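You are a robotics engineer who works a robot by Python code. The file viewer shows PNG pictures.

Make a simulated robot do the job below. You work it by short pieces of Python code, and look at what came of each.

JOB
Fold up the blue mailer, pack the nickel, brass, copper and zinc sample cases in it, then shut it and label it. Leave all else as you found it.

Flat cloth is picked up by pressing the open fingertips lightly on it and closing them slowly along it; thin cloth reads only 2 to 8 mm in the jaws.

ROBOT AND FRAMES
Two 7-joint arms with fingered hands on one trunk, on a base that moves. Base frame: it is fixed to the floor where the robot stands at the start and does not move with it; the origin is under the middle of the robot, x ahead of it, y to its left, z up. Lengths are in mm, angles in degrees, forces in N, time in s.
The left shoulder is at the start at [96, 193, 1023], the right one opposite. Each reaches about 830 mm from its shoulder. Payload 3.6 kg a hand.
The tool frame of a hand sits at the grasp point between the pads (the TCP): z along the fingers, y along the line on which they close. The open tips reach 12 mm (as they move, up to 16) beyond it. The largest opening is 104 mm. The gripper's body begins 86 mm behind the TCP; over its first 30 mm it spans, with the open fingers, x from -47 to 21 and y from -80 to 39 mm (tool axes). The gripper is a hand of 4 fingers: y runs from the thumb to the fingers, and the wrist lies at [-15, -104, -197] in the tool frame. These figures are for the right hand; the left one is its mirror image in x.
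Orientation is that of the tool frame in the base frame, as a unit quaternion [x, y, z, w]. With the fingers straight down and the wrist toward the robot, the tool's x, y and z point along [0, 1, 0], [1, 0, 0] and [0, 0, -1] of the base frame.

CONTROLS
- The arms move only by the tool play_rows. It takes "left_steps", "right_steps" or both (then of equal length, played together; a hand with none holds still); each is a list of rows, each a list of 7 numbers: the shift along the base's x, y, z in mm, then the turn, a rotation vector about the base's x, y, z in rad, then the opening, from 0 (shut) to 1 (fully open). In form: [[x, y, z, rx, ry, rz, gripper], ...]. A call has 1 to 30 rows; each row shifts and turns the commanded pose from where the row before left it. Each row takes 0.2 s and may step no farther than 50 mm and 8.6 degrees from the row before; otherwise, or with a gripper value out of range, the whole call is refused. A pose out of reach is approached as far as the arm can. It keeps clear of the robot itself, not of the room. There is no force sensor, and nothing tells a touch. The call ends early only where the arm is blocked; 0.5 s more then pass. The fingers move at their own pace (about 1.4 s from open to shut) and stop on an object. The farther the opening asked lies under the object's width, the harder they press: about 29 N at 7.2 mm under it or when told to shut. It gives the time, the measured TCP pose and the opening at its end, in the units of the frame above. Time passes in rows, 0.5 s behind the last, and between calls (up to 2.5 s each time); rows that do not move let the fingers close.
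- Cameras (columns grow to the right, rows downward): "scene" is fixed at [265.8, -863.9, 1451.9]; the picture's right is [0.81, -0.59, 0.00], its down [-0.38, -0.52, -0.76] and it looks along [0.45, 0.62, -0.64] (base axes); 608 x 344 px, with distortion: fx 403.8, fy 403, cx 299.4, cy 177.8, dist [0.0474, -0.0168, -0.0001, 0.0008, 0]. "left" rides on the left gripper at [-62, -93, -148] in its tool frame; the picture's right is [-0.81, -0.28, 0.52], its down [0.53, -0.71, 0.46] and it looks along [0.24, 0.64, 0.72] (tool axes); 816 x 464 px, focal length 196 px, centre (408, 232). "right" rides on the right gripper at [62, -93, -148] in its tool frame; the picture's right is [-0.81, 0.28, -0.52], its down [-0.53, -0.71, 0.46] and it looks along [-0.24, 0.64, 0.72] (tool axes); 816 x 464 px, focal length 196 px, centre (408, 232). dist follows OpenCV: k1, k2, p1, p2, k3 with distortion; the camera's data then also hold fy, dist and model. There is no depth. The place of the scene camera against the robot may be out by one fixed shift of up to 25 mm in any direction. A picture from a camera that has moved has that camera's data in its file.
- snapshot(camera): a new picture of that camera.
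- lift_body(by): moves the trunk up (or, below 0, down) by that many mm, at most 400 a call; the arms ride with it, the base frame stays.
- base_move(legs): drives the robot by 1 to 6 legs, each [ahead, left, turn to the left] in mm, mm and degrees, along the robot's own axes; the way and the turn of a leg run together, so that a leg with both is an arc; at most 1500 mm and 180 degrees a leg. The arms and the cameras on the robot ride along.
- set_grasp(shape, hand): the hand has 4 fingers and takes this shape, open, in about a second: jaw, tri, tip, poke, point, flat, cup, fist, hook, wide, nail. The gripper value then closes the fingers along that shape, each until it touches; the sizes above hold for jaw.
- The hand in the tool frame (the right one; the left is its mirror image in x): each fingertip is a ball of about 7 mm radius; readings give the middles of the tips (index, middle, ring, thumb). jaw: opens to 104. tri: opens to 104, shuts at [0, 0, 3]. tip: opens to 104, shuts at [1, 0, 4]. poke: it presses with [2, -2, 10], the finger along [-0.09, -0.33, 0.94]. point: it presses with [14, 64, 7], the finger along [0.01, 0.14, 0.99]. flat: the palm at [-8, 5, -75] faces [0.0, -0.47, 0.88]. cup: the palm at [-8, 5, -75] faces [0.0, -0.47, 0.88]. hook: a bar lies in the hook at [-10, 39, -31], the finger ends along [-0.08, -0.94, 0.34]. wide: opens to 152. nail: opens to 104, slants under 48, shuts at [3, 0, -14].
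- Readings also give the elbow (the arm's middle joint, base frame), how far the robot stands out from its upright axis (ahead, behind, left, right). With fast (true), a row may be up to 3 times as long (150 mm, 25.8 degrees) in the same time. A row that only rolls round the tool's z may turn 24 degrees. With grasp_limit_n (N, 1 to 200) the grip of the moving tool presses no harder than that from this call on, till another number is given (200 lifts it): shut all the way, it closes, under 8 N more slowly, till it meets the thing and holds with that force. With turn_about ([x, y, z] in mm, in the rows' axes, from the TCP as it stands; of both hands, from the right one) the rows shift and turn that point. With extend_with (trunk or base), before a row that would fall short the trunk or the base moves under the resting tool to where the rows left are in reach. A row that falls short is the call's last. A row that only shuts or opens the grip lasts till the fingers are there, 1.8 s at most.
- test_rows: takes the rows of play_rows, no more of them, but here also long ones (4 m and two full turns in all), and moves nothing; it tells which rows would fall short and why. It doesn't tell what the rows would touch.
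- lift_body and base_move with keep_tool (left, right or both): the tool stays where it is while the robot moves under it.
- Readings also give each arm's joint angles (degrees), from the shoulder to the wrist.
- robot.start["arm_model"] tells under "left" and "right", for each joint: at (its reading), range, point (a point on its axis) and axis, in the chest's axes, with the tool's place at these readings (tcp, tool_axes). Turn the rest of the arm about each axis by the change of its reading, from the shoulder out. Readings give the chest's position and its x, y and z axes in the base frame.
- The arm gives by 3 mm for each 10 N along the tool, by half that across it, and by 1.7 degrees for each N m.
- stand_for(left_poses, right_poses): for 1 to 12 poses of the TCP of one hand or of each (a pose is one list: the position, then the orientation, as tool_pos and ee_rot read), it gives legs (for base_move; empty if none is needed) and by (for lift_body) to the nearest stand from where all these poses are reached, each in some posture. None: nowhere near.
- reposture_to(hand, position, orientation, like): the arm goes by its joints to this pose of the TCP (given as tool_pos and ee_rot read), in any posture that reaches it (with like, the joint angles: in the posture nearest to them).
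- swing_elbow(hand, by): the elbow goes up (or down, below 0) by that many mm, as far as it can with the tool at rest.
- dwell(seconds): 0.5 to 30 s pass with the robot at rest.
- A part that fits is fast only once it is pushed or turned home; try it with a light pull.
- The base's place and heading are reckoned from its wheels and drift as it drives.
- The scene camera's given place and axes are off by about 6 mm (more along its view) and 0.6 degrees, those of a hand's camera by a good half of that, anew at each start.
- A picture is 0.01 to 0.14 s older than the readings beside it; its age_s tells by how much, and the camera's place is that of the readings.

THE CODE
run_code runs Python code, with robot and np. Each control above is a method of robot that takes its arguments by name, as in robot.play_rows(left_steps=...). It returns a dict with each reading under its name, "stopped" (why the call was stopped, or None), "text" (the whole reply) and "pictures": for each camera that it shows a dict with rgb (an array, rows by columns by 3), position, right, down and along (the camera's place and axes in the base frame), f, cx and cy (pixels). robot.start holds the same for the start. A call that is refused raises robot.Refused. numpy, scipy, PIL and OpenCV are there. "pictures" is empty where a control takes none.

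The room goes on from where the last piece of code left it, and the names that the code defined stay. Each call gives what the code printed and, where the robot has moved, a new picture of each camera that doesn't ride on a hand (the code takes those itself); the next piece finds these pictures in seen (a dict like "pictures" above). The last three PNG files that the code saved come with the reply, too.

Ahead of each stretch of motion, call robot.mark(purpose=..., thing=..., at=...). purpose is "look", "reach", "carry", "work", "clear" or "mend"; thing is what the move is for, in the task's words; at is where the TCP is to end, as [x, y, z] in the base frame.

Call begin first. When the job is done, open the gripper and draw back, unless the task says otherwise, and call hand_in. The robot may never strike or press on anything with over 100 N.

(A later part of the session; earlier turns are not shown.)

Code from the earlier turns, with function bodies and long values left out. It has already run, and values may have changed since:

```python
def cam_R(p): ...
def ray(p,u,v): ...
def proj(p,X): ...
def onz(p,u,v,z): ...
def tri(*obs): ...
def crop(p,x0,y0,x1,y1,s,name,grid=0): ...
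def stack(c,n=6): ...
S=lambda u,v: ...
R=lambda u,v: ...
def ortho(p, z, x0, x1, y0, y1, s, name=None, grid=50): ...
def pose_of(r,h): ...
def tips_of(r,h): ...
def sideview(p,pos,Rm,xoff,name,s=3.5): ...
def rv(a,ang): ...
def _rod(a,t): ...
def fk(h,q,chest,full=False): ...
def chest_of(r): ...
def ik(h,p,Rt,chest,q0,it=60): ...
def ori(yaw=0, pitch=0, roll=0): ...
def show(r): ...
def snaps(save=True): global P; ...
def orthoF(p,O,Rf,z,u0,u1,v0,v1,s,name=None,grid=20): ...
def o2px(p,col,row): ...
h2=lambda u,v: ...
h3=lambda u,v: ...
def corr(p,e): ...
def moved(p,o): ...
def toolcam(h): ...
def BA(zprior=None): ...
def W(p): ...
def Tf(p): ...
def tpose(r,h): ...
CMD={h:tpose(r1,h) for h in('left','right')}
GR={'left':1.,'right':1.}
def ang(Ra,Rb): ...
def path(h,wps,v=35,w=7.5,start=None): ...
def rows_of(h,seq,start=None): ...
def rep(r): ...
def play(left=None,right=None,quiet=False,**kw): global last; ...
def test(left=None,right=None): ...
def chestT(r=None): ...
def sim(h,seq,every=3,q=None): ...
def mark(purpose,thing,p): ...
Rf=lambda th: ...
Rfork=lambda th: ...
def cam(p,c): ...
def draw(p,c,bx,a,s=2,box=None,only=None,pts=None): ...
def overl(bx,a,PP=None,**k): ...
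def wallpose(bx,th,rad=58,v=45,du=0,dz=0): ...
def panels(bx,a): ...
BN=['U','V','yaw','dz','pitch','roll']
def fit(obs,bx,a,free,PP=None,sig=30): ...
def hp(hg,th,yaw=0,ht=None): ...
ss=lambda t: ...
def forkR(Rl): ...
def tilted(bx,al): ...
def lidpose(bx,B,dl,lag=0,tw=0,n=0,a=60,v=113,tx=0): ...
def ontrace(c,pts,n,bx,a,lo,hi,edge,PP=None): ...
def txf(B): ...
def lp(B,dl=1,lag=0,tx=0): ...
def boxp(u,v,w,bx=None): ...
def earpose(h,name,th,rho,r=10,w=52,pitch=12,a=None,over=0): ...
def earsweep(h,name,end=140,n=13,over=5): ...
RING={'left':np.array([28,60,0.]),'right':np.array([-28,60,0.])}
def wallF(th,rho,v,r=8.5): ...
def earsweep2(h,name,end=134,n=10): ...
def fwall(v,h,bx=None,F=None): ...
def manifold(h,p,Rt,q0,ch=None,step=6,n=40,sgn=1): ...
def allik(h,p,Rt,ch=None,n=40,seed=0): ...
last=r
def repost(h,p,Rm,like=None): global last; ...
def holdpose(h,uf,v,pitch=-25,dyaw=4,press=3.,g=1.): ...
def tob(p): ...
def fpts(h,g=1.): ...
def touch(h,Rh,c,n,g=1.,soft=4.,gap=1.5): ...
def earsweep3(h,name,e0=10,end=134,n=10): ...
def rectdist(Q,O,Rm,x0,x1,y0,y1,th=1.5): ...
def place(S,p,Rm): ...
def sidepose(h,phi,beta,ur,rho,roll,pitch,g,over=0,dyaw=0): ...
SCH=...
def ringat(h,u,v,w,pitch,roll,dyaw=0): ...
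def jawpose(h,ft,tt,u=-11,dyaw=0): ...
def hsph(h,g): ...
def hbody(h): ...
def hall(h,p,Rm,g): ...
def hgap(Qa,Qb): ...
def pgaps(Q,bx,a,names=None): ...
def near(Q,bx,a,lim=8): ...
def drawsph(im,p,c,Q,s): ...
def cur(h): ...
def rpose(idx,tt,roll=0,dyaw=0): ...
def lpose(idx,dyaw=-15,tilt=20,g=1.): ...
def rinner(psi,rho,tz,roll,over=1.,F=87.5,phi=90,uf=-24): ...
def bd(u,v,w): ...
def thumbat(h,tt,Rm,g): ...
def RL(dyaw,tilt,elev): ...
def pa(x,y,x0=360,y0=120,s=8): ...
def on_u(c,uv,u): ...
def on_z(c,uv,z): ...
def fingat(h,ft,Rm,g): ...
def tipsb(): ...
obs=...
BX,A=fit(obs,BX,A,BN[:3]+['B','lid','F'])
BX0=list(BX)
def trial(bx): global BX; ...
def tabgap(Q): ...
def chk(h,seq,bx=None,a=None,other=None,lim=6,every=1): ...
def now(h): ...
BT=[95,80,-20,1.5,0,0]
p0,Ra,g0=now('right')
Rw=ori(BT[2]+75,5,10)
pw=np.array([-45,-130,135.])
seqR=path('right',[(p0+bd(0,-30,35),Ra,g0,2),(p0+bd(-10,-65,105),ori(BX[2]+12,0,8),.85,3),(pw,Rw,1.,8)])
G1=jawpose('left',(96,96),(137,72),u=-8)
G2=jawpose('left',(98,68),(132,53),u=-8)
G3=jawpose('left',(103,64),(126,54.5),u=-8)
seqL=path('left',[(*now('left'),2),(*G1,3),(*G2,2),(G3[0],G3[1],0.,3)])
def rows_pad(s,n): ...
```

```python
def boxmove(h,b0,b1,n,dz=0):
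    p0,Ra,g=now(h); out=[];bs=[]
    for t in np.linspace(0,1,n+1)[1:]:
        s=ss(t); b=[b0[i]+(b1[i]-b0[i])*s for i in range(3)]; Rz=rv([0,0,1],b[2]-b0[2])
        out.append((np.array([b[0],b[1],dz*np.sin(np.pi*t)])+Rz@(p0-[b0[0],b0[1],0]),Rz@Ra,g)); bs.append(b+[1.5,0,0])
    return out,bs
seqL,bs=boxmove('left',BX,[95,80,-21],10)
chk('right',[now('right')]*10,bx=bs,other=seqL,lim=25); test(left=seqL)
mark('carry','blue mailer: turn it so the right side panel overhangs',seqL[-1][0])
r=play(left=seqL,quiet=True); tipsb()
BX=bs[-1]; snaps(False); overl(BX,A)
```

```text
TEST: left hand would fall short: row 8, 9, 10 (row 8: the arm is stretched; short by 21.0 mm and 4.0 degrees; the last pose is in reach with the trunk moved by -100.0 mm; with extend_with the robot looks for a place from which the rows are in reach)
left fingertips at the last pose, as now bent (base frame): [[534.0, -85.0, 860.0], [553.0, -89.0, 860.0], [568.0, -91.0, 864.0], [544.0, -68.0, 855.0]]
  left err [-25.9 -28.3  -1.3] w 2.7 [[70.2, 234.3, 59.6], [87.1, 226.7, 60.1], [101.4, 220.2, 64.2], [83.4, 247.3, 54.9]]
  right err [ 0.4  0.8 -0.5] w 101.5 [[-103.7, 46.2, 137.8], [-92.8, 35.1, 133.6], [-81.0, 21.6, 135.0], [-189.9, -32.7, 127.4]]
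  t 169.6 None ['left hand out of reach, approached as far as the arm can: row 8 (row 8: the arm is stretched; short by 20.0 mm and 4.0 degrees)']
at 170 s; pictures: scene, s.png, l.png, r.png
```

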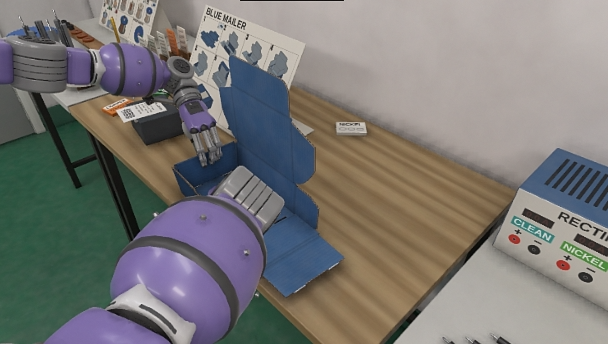

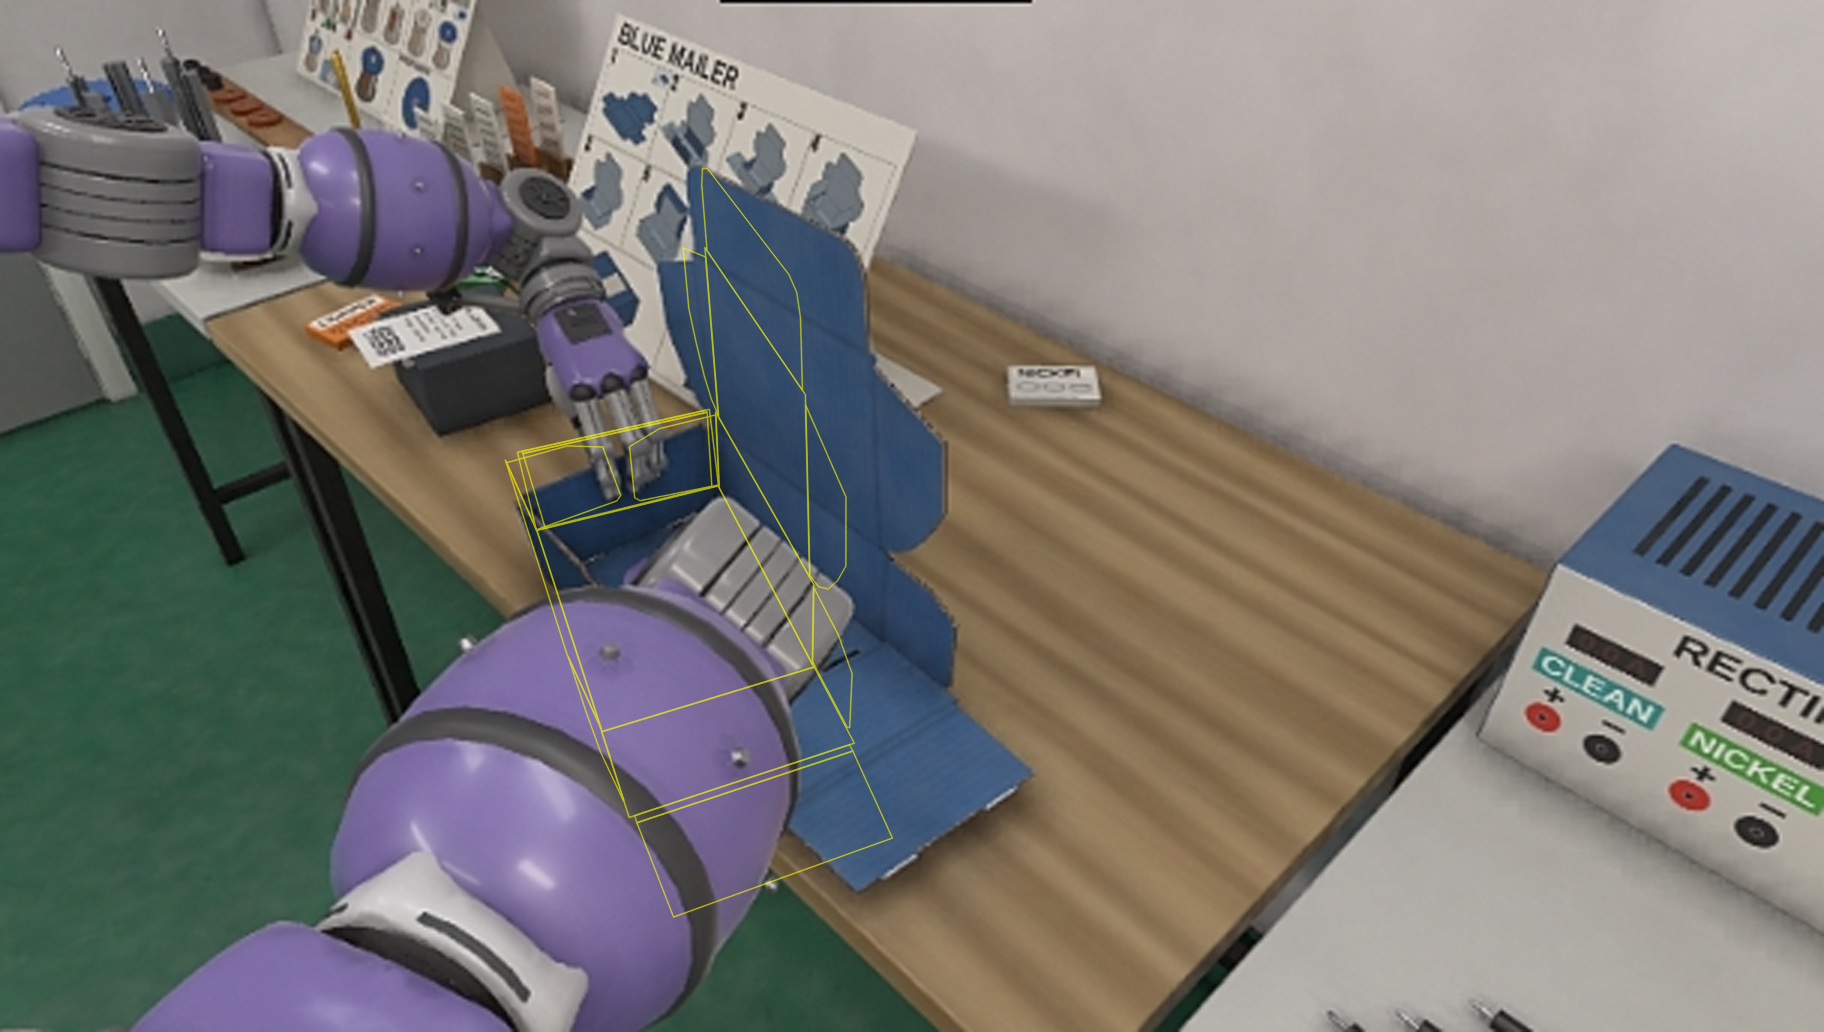

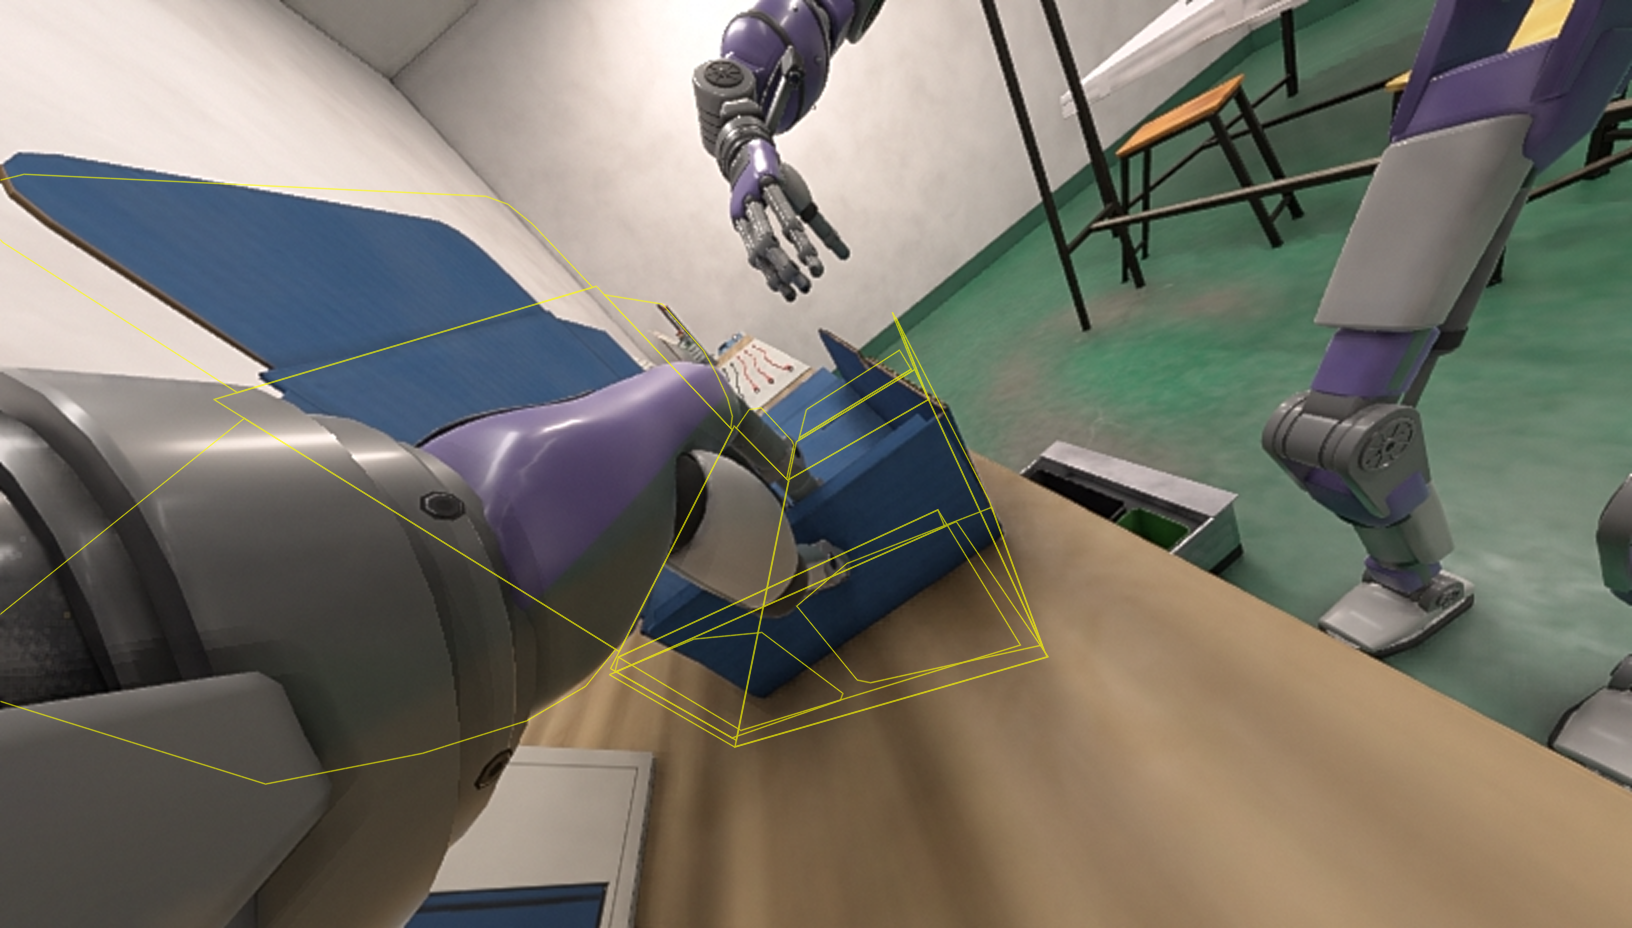

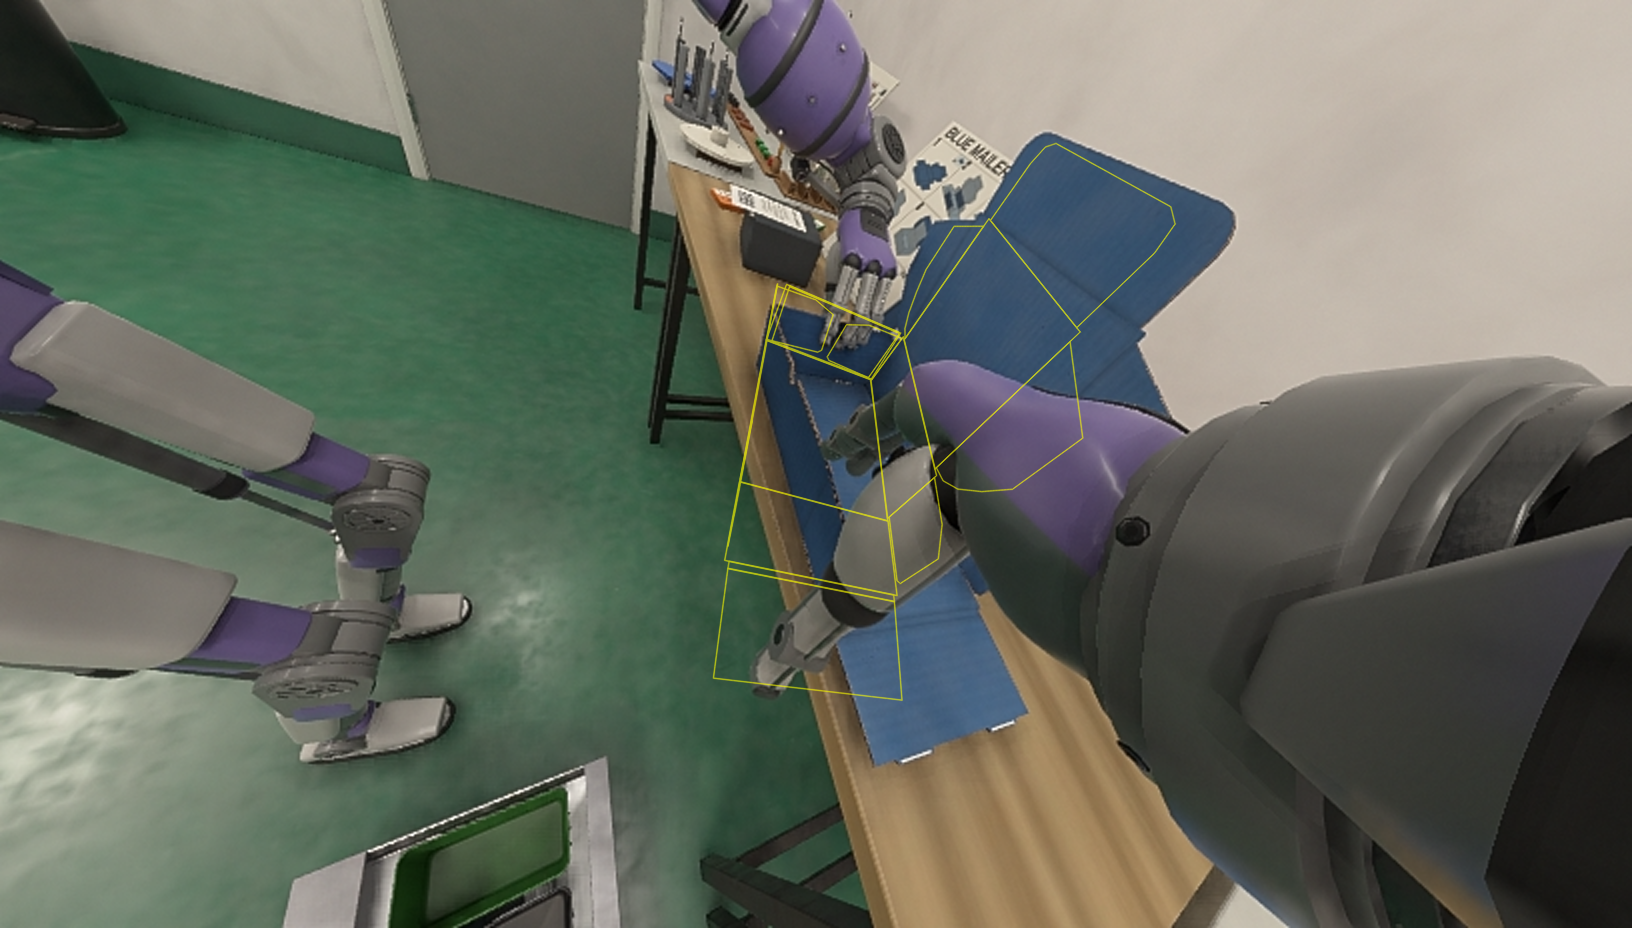

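```python
CMD['left']=tpose(last,'left'); rep(last)
obs=[('scene','iR',2,(1032,772)),('scene','iR',1,(858,890)),('scene','wR',5,(945,440)),('scene','wL',5,(659,263)),('scene','eBR',3,(955,627)),('scene','oL',1,(520,495)),
     ('right','iR',1,(874,766)),('right','iR',2,(1026,712)),('right','lid',3,(1143,332)),('left','base',2,(765,696)),('left','base',1,(1003,535))]
BX,A=fit(obs,[100,50,-3,5,0,-3],A,BN[:6]+['lid'])
overl(BX,A)
p,Rm=tpose(last,'left'); print(np.degrees(np.arctan2(Rm[1,0],Rm[0,0]))-90)
```

```text
t 169.6 stopped: None
  left [111.4 156.7  60.7] err [0. 0. 0.] 0.0deg w 2.7 jaw q [91, 7, -85, 12, -37, 85, 69]
    tips [[102.0, 149.2, 59.6], [120.4, 146.3, 60.1], [135.9, 143.8, 64.2], [111.3, 165.3, 54.9]]
  right [ -44.8 -129.1  134.5] err [ 0.2  0.9 -0.5] 0.3deg w 101.5 jaw q [68, 78, -58, 109, 112, -49, -39]
    tips [[-16.1, -78.1, 137.8], [-2.7, -85.9, 133.6], [12.3, -95.8, 135.0], [-78.5, -176.9, 127.4]]
  text: ['left hand out of reach, approached as far as the arm can: row 8 (row 8: the arm is stretched; short by 20.0 mm and 4.0 degrees)', "left joints allow a turn about the tool's z of: [0.0, 0.0]"]
fit [103.3, 39.3, -5.4, 8.3, -1.0, -3.9] {'F': 82.2, 'B': 86.8, 'lid': 0.7, 'oL': 89, 'wL': 0, 'eBL': 90, 'eFL': 90, 'sL': 75, 'iL': 106} res [0.2, 0.7, 0.2, 2.0, 1.6, 0.4, 1.2, 1.1, 2.8, 3.5, 1.5]
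-103.45963482571095
at 170 s; pictures: s.png, l.png, r.png
```

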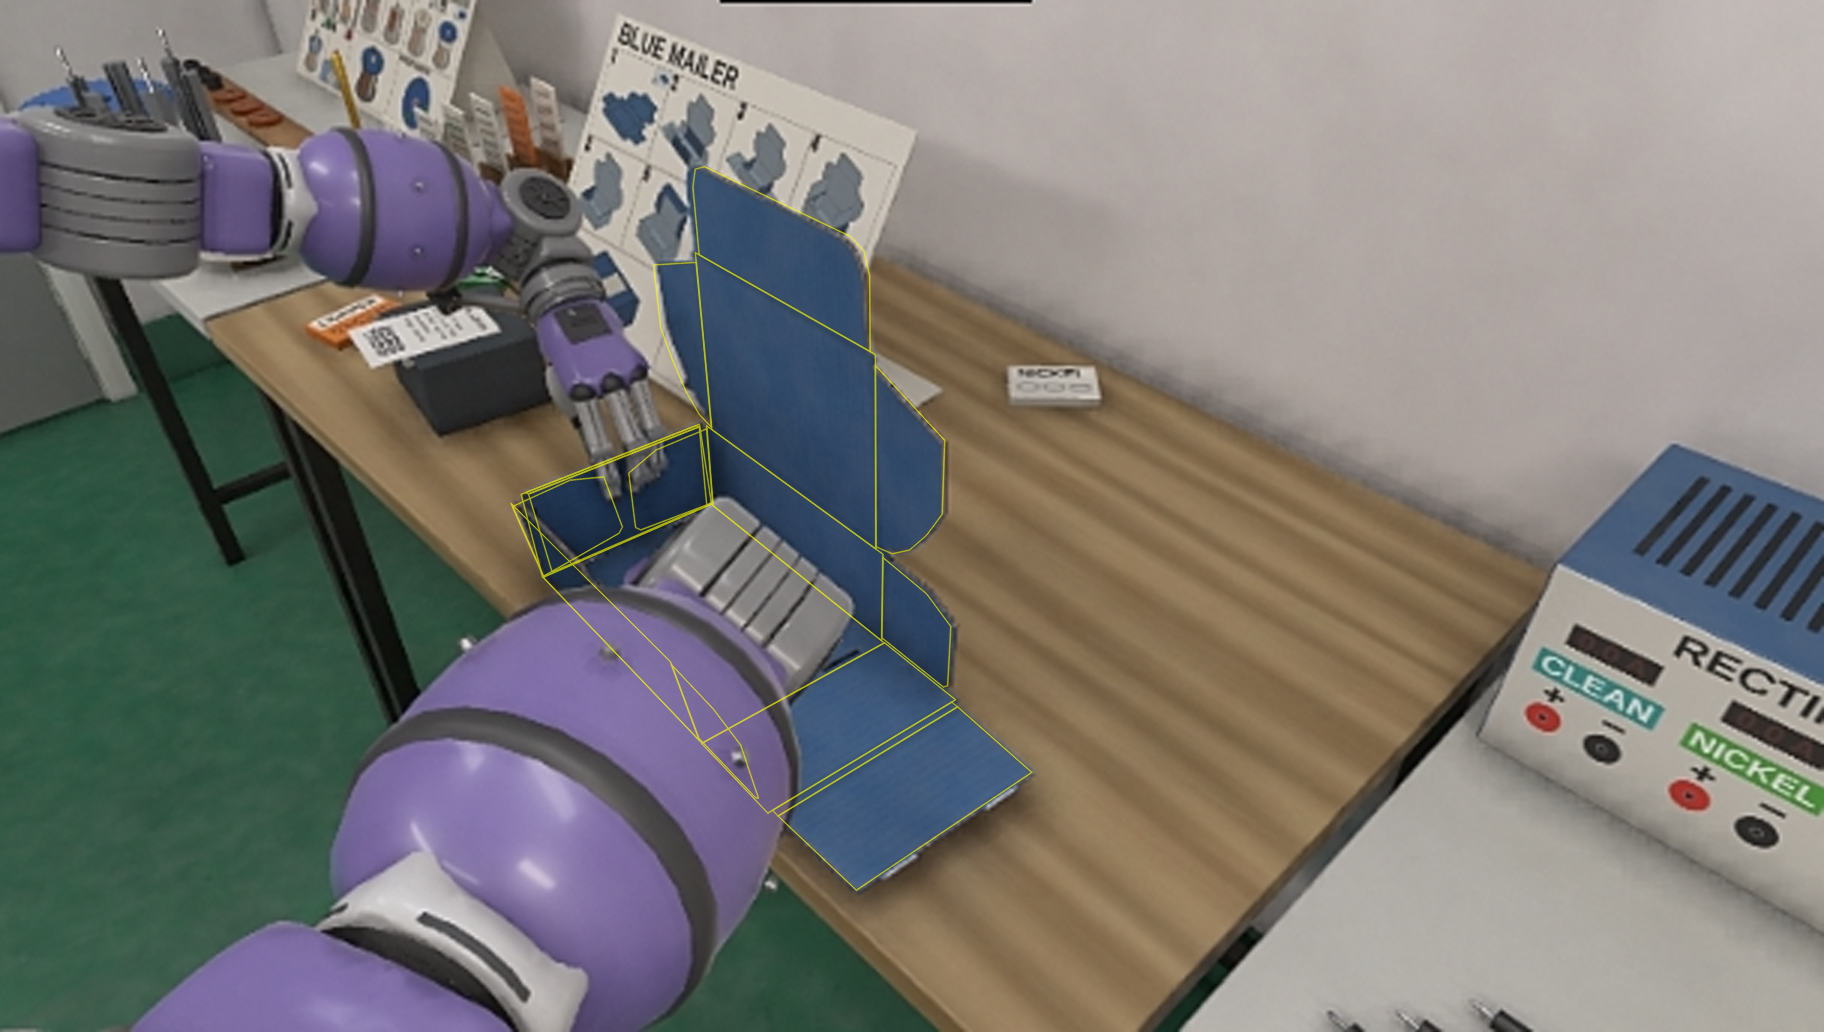

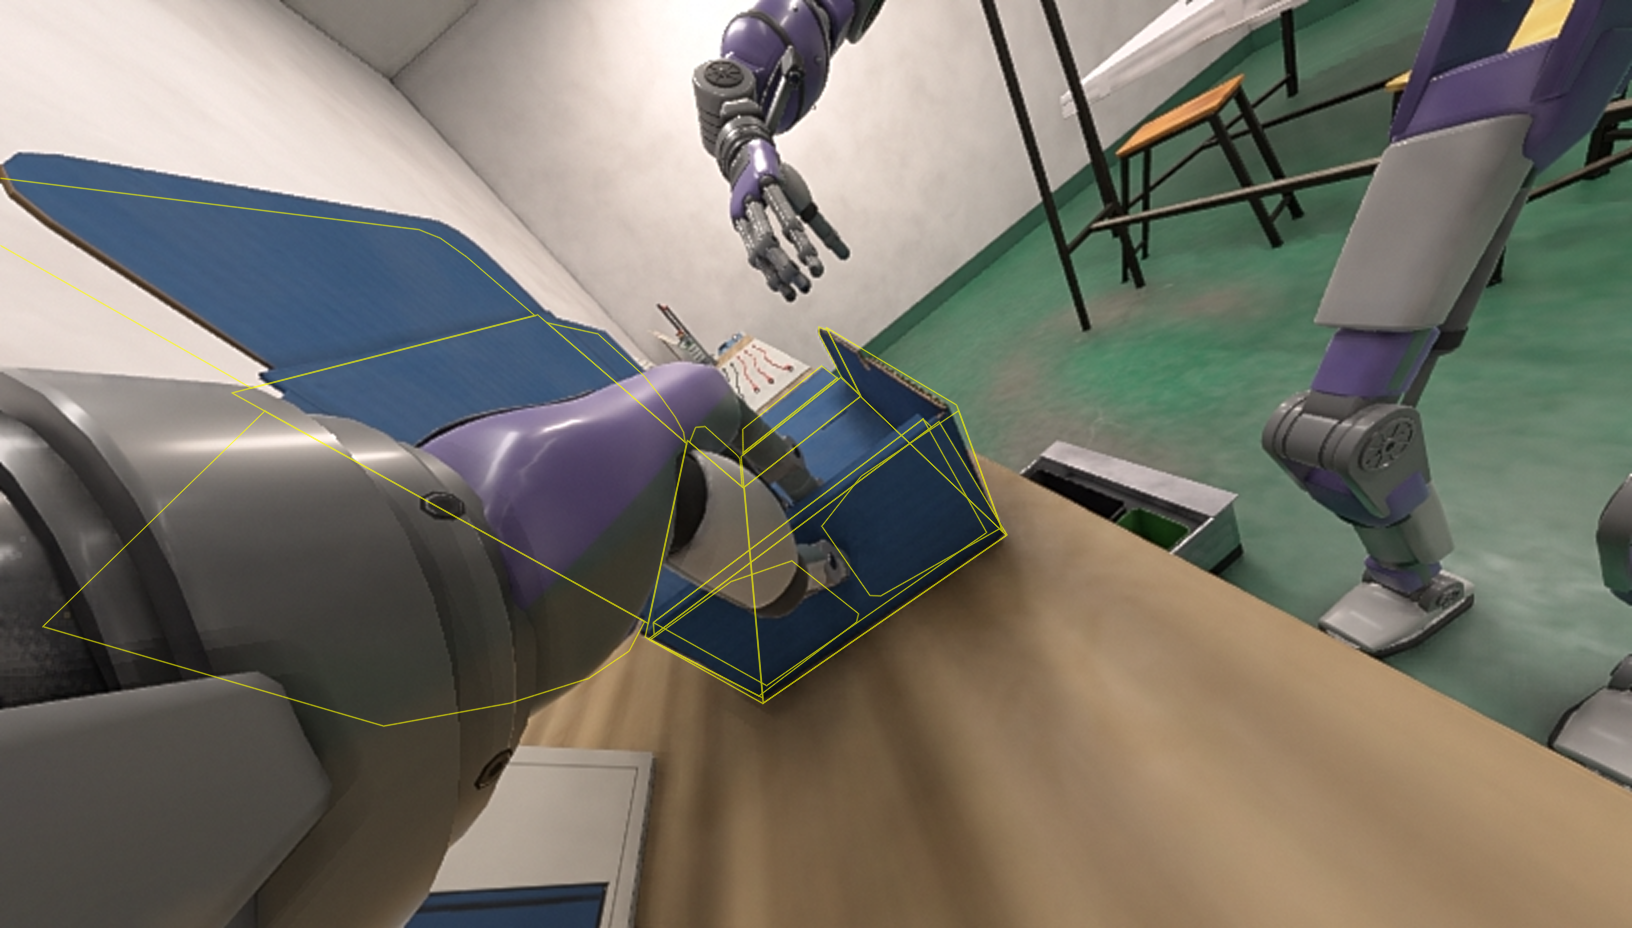

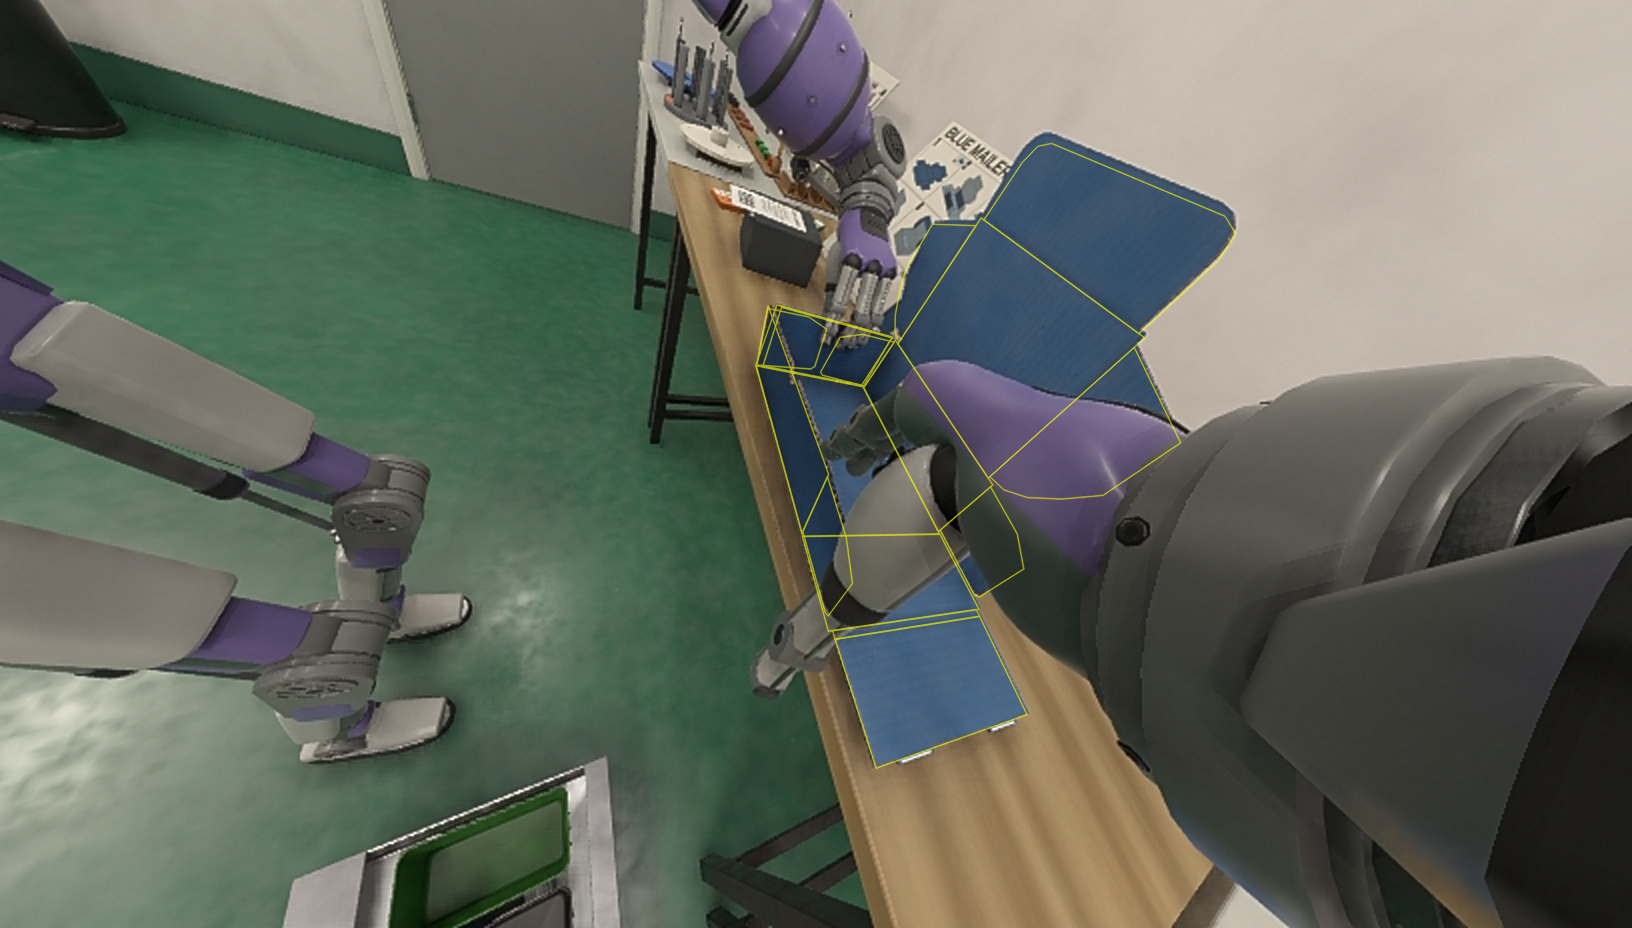

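```python
def ok(left=None,right=None):
    n=max(len(left or []),len(right or [])); a={}
    idx=np.unique(np.linspace(0,n-1,min(n,30)).round().astype(int))
    for h,s in(('left',left),('right',right)):
        if s:
            s=list(s)+[s[-1]]*(n-len(s)); a[h+'_steps']=rows_of(h,[s[i] for i in idx])
    t=robot.test_rows(**a)['text']; good=t.startswith('every row is in reach')
    if not good: print('NOT OK:',t[:700])
    return good
def go(left=None,right=None,**kw):
    if not ok(left,right): raise RuntimeError('out of reach')
    r=play(left=left,right=right,quiet=True,**kw); tipsb(); return r
seqL,bs=boxmove('left',BX,[66,33,-10.5],4)
sim('left',seqL,1)
mark('carry','blue mailer: draw it so the right side panel overhangs',seqL[-1][0])
r=go(left=seqL)
BX=bs[-1][:3]+BX[3:]; snaps(False); overl(BX,A)
```

```text
left 0 [107. 156.  61.] [90, 11, -83, 20, -40, 83, 71] e 0 0 mg 18 el [-104.  344.  305.] wr [165. 320. 201.]
   left 1 [ 98. 153.  61.] [89, 13, -82, 27, -42, 81, 73] e 0 0 mg 25 el [-107.  359.  302.] wr [160. 316. 201.]
   left 2 [ 89. 150.  61.] [89, 15, -81, 32, -43, 80, 74] e 0 0 mg 30 el [-109.  369.  300.] wr [156. 311. 201.]
   left 3 [ 85. 149.  61.] [88, 16, -80, 33, -44, 80, 74] e 0 0 mg 31 el [-111.  373.  299.] wr [154. 309. 201.]
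  left err [ 1.4 -3.   1. ] w 3.3 [[-37.0, 97.0, 60.6], [-19.4, 95.1, 61.2], [-1.6, 91.9, 63.9], [-27.8, 113.2, 55.9]]
  right err [ 0.3  0.4 -0.6] w 101.5 [[-107.5, -128.7, 137.7], [-93.4, -135.3, 133.6], [-77.6, -143.7, 134.9], [-160.5, -232.8, 127.3]]
  t 170.9 None []
at 171 s; pictures: scene, s.png, l.png, r.png
```

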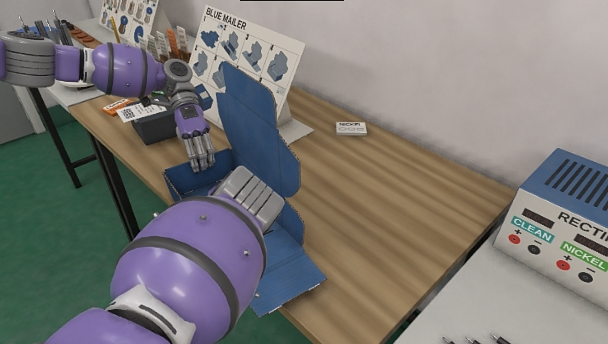

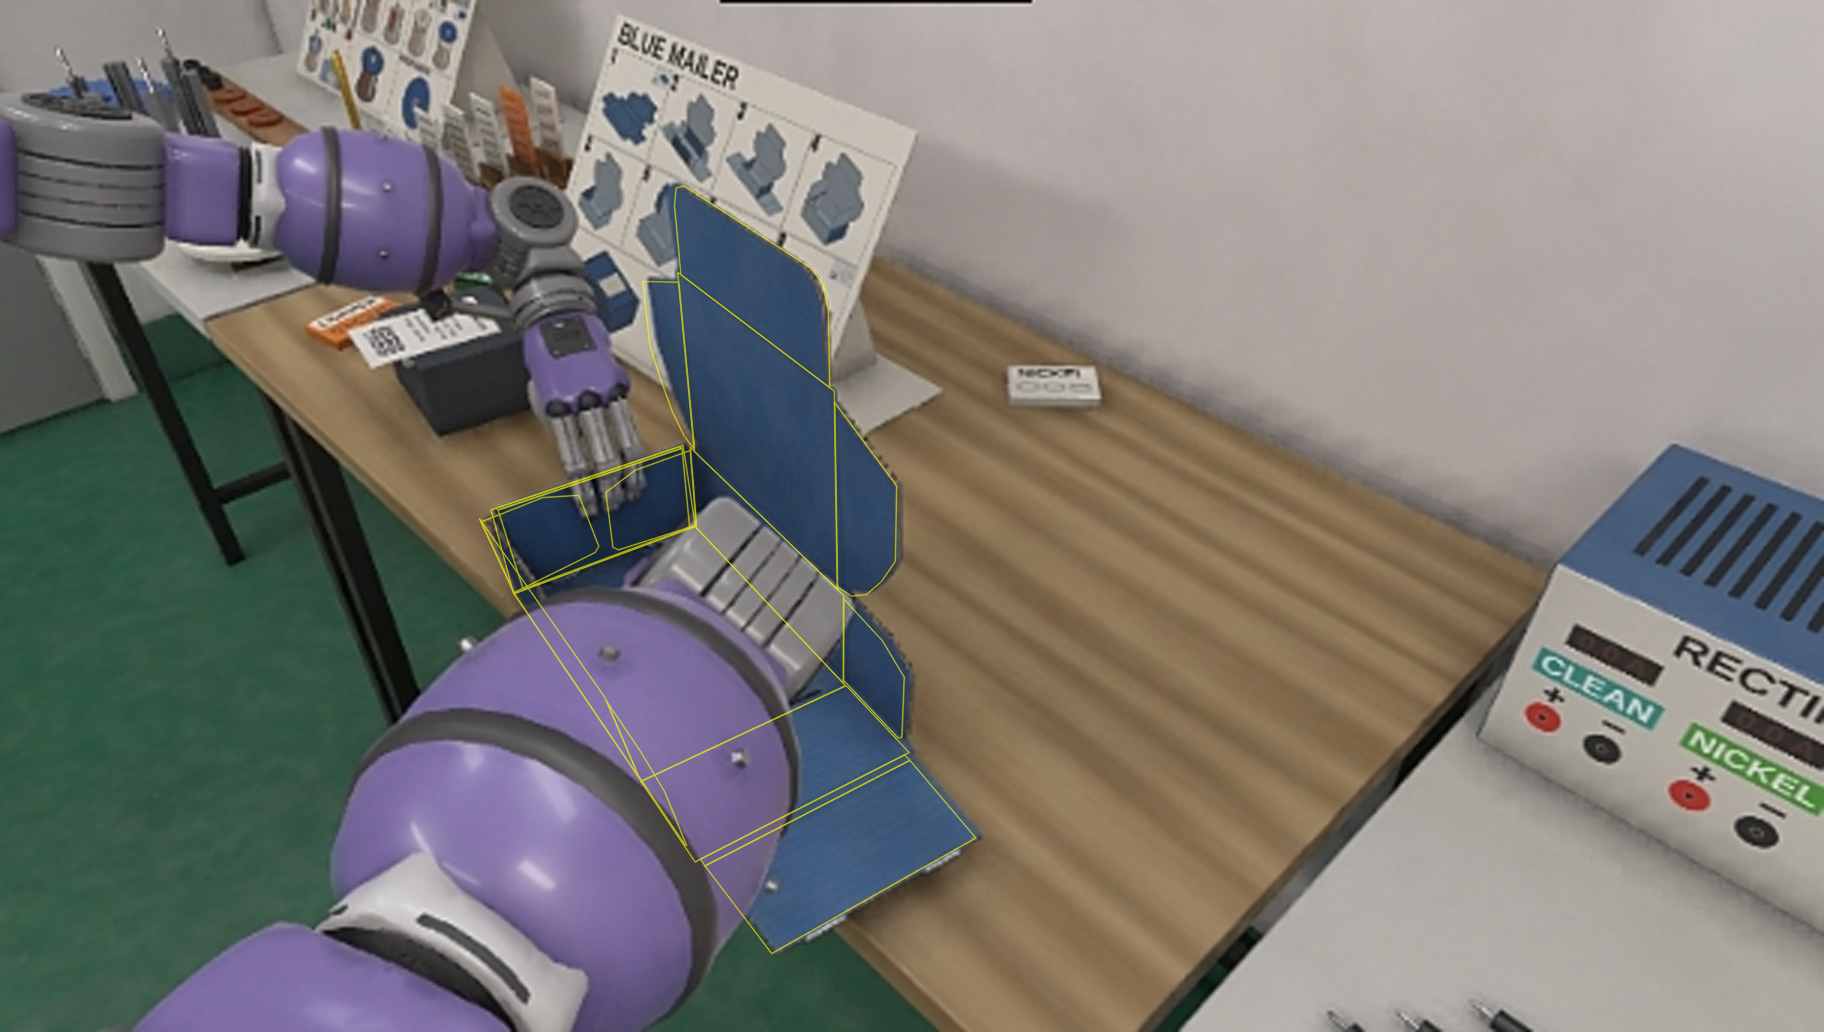

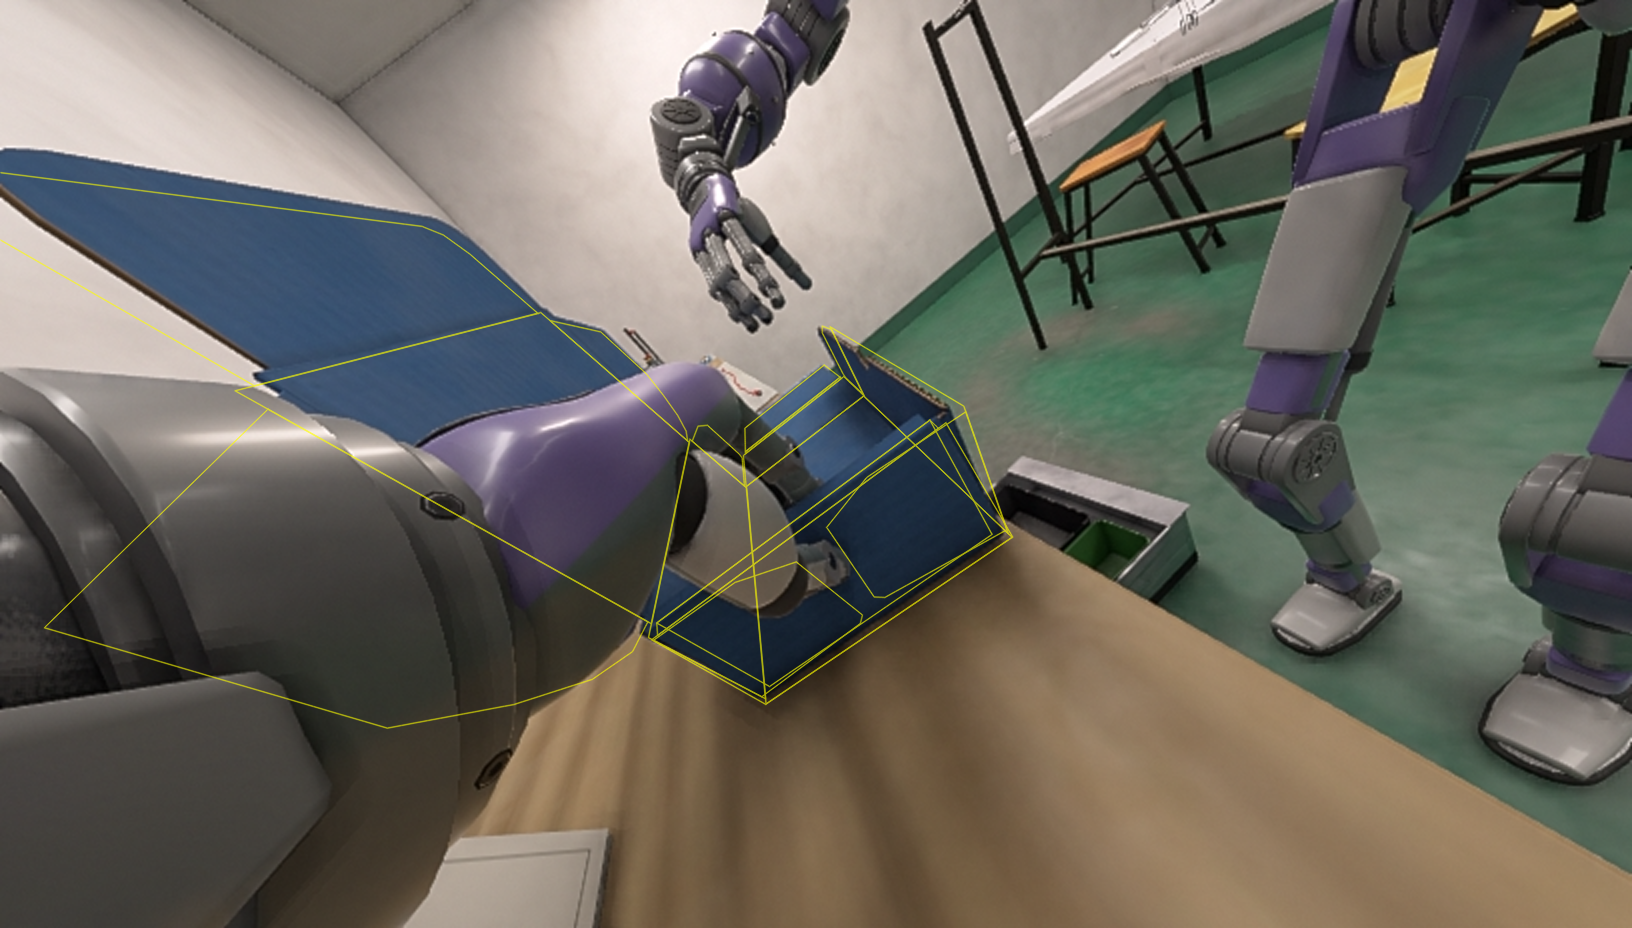

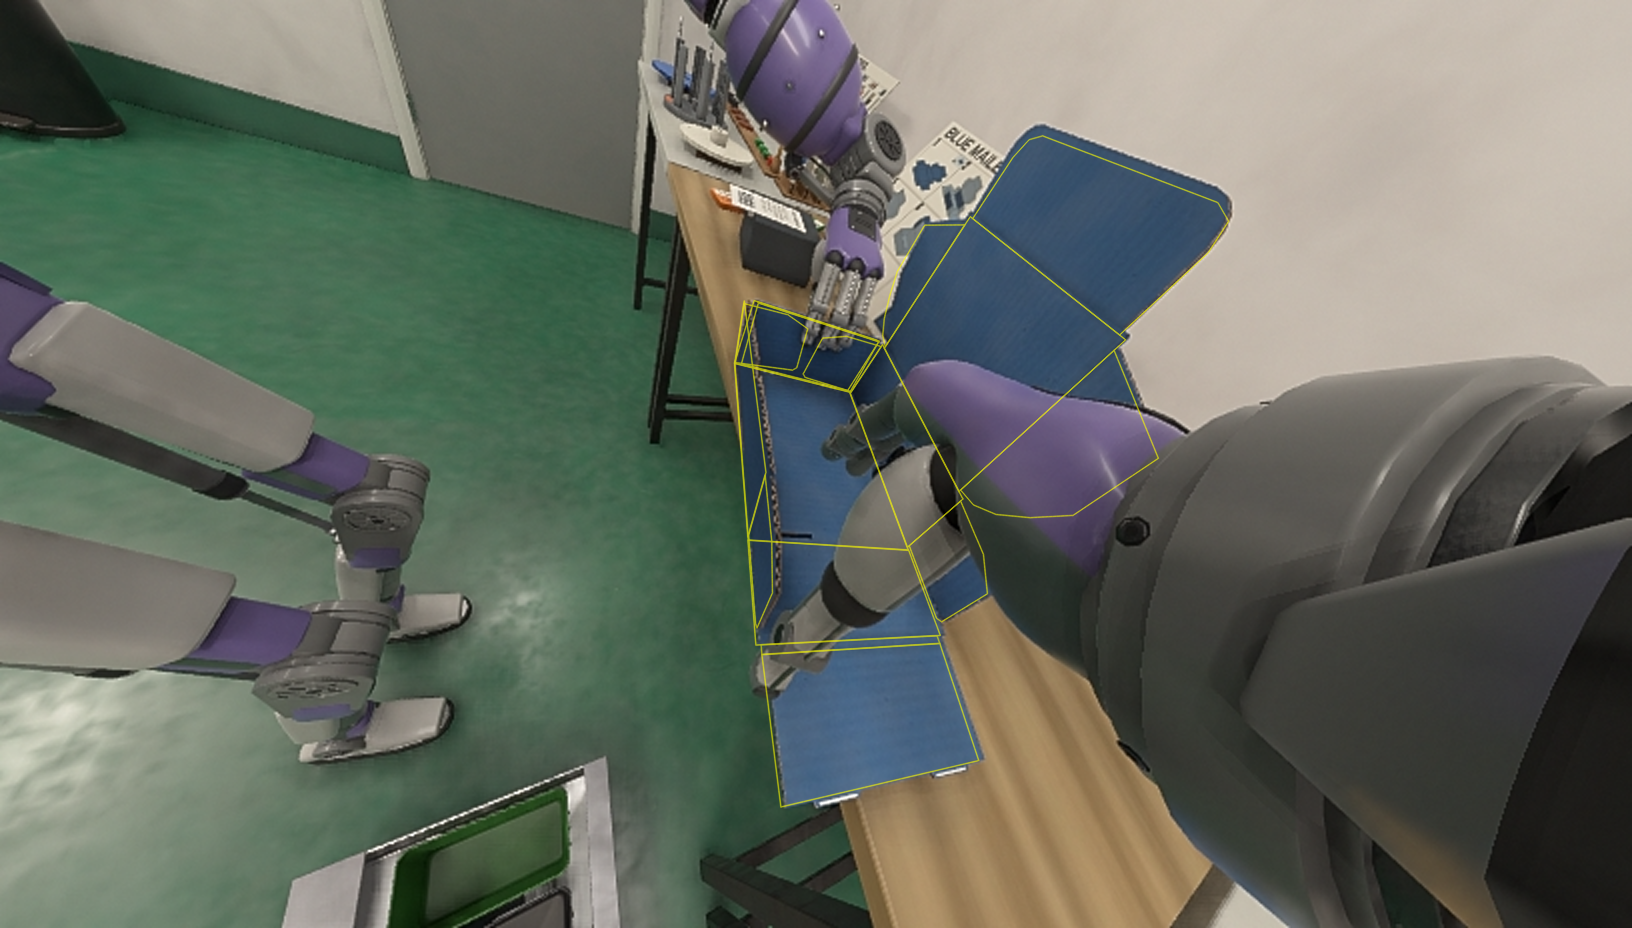

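```python
BX=[67.5,33,-10.3,1.5,0,0]; A.update(lid=1.5,F=83)
def floorhold(press,vf=5,vt=88,u=-8,dyaw=6): return jawpose('left',(vf,10.3-press),(vt,11.0-press),u=u,dyaw=dyaw)
p0,Ra,_=now('left')
H1=(p0+[0,0,6],Ra,.22); H2=jawpose('left',(78,106),(120,100),u=-8,dyaw=0); H3=jawpose('left',(22,85),(92,88),u=-8,dyaw=6); H4=floorhold(-10); H5=floorhold(8)
seqL=path('left',[(*H1,2),(*H2,3),(*H3,2),(*H4,3),(*H5,3)])
sw=earsweep3('right','eFR',0,134,11)
s0=earsweep3('right','eFR',-12,0,1)[0]; pre=(s0[0]+bd(-14,0,0),s0[1],1.)
seqR=path('right',[(*now('right'),3),(pre[0]+bd(-12,0,75),pre[1],1.,5),(*pre,4)])
chk('left',seqL,other=seqR); chk('right',seqR)
ths=np.linspace(0,134,12)[1:]
chk('right',sw,a=[dict(A,eFR=t,F=A['F']+np.interp(t,[0,20,50,90,135],[0,8,8,0,-8])) for t in ths],other=H5)
for s in sw[::2]: print(tob(s[0]+s[1]@RING['right']).round(),tob(s[0]+s[1]@[6,59,3]).round(),tob(s[0]+s[1]@[0,-60,2]).round())
sim('left',seqL,4); q=sim('right',seqR,4); sim('right',sw,3,q); print(ok(seqL,seqR))
```

```text
left 0 {'eFL': 1.2, 'eBL': 4.1, 'oL': 1.7, 'sL': 5.2, 'iL': -0.3}
    left 1 {'iL': 4.8}
    left 2 {'oL': 5.6}
    left 3 {'oL': 3.9, 'sL': 3.9}
    left 10 {'base': -0.6, 'table': 3.3}
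    left 11 {'base': -7.2, 'table': -3.3}
    left 12 {'base': -8.7, 'table': -5.9}
    right 0 {'eFR': 0.2}
    right 1 {'eFR': 0.4}
    right 2 {'eFR': 0.7}
    right 3 {'eFR': 0.7, 'oR': 5.8, 'iR': -0.1}
    right 4 {'eFR': 0.6, 'iR': -0.6}
    right 5 {'eFR': 0.6, 'iR': -0.3}
    right 6 {'eFR': 0.6, 'iR': 0.8}
    right 7 {'eFR': -0.4, 'iR': 3.0}
    right 8 {'eFR': -0.3, 'iR': 5.0}
    right 9 {'eFR': -0.1, 'iR': 6.0}
    right 10 {'eFR': -0.0, 'oR': 5.7, 'sR': 5.7}
[ -73. -174.   27.] [-106. -175.   16.] [-100. -294.   13.]
[ -51. -167.   24.] [ -84. -167.   17.] [ -78. -286.   11.]
[ -34. -155.   23.] [ -68. -156.   20.] [ -62. -274.   12.]
[ -13. -134.   27.] [ -47. -135.   24.] [ -41. -253.   13.]
[   8. -107.   34.] [ -26. -108.   30.] [ -20. -226.   17.]
[  1. -78.  37.] [-33. -78.  33.] [ -27. -196.   18.]
   left 0 [ 85. 149.  63.] [89, 16, -83, 34, -41, 80, 74] e 0 0 mg 32 el [-110.  376.  302.] wr [154. 309. 203.]
   left 4 [ 77. 132. 106.] [96, 27, -87, 67, -58, 60, 106] e 0 0 mg 50 el [-112.  431.  339.] wr [116. 261. 285.]
   left 8 [68. 81. 42.] [93, 18, -90, 66, -75, 53, 123] e 0 0 mg 41 el [-106.  382.  314.] wr [ 91. 183. 241.]
   left 12 [68. 80.  6.] [87, 15, -85, 60, -78, 53, 118] e 0 0 mg 38 el [-116.  369.  286.] wr [ 91. 184. 203.]
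   right 0 [ -45. -130.  135.] [65, 78, -56, 109, 111, -50, -39] e 0 0 mg 35 el [-338. -365.  368.] wr [ -74. -257.  317.]
   right 4 [ -69. -144.  126.] [53, 84, -47, 115, 111, -46, -53] e 0 0 mg 29 el [-365. -372.  385.] wr [-107. -261.  313.]
   right 8 [-113. -173.   79.] [48, 94, -58, 120, 118, -29, -87] e 0 0 mg 24 el [-393. -376.  423.] wr [-169. -276.  269.]
   right 11 [-102. -174.   18.] [41, 84, -56, 111, 115, -28, -91] e 0 0 mg 33 el [-376. -372.  373.] wr [-157. -277.  208.]
   right 0 [ -73. -179.   18.] [41, 79, -51, 105, 113, -35, -89] e 0 0 mg 39 el [-366. -366.  350.] wr [-127. -284.  208.]
   right 3 [ -41. -172.   17.] [45, 65, -39, 91, 107, -60, -81] e 0 0 mg 53 el [-332. -338.  290.] wr [ -59. -289.  207.]
   right 6 [  -8. -151.   21.] [50, 54, -36, 82, 101, -70, -78] e 0 0 mg 45 el [-298. -309.  259.] wr [ -15. -275.  207.]
   right 9 [  20. -113.   28.] [54, 48, -37, 80, 98, -71, -75] e 0 0 mg 44 el [-272. -287.  245.] wr [  11. -242.  210.]
   right 10 [ 16. -97.  28.] [53, 48, -37, 82, 97, -69, -73] e 0 0 mg 46 el [-274. -285.  242.] wr [   8. -228.  209.]
True
at 171 s; pictures: scene
```

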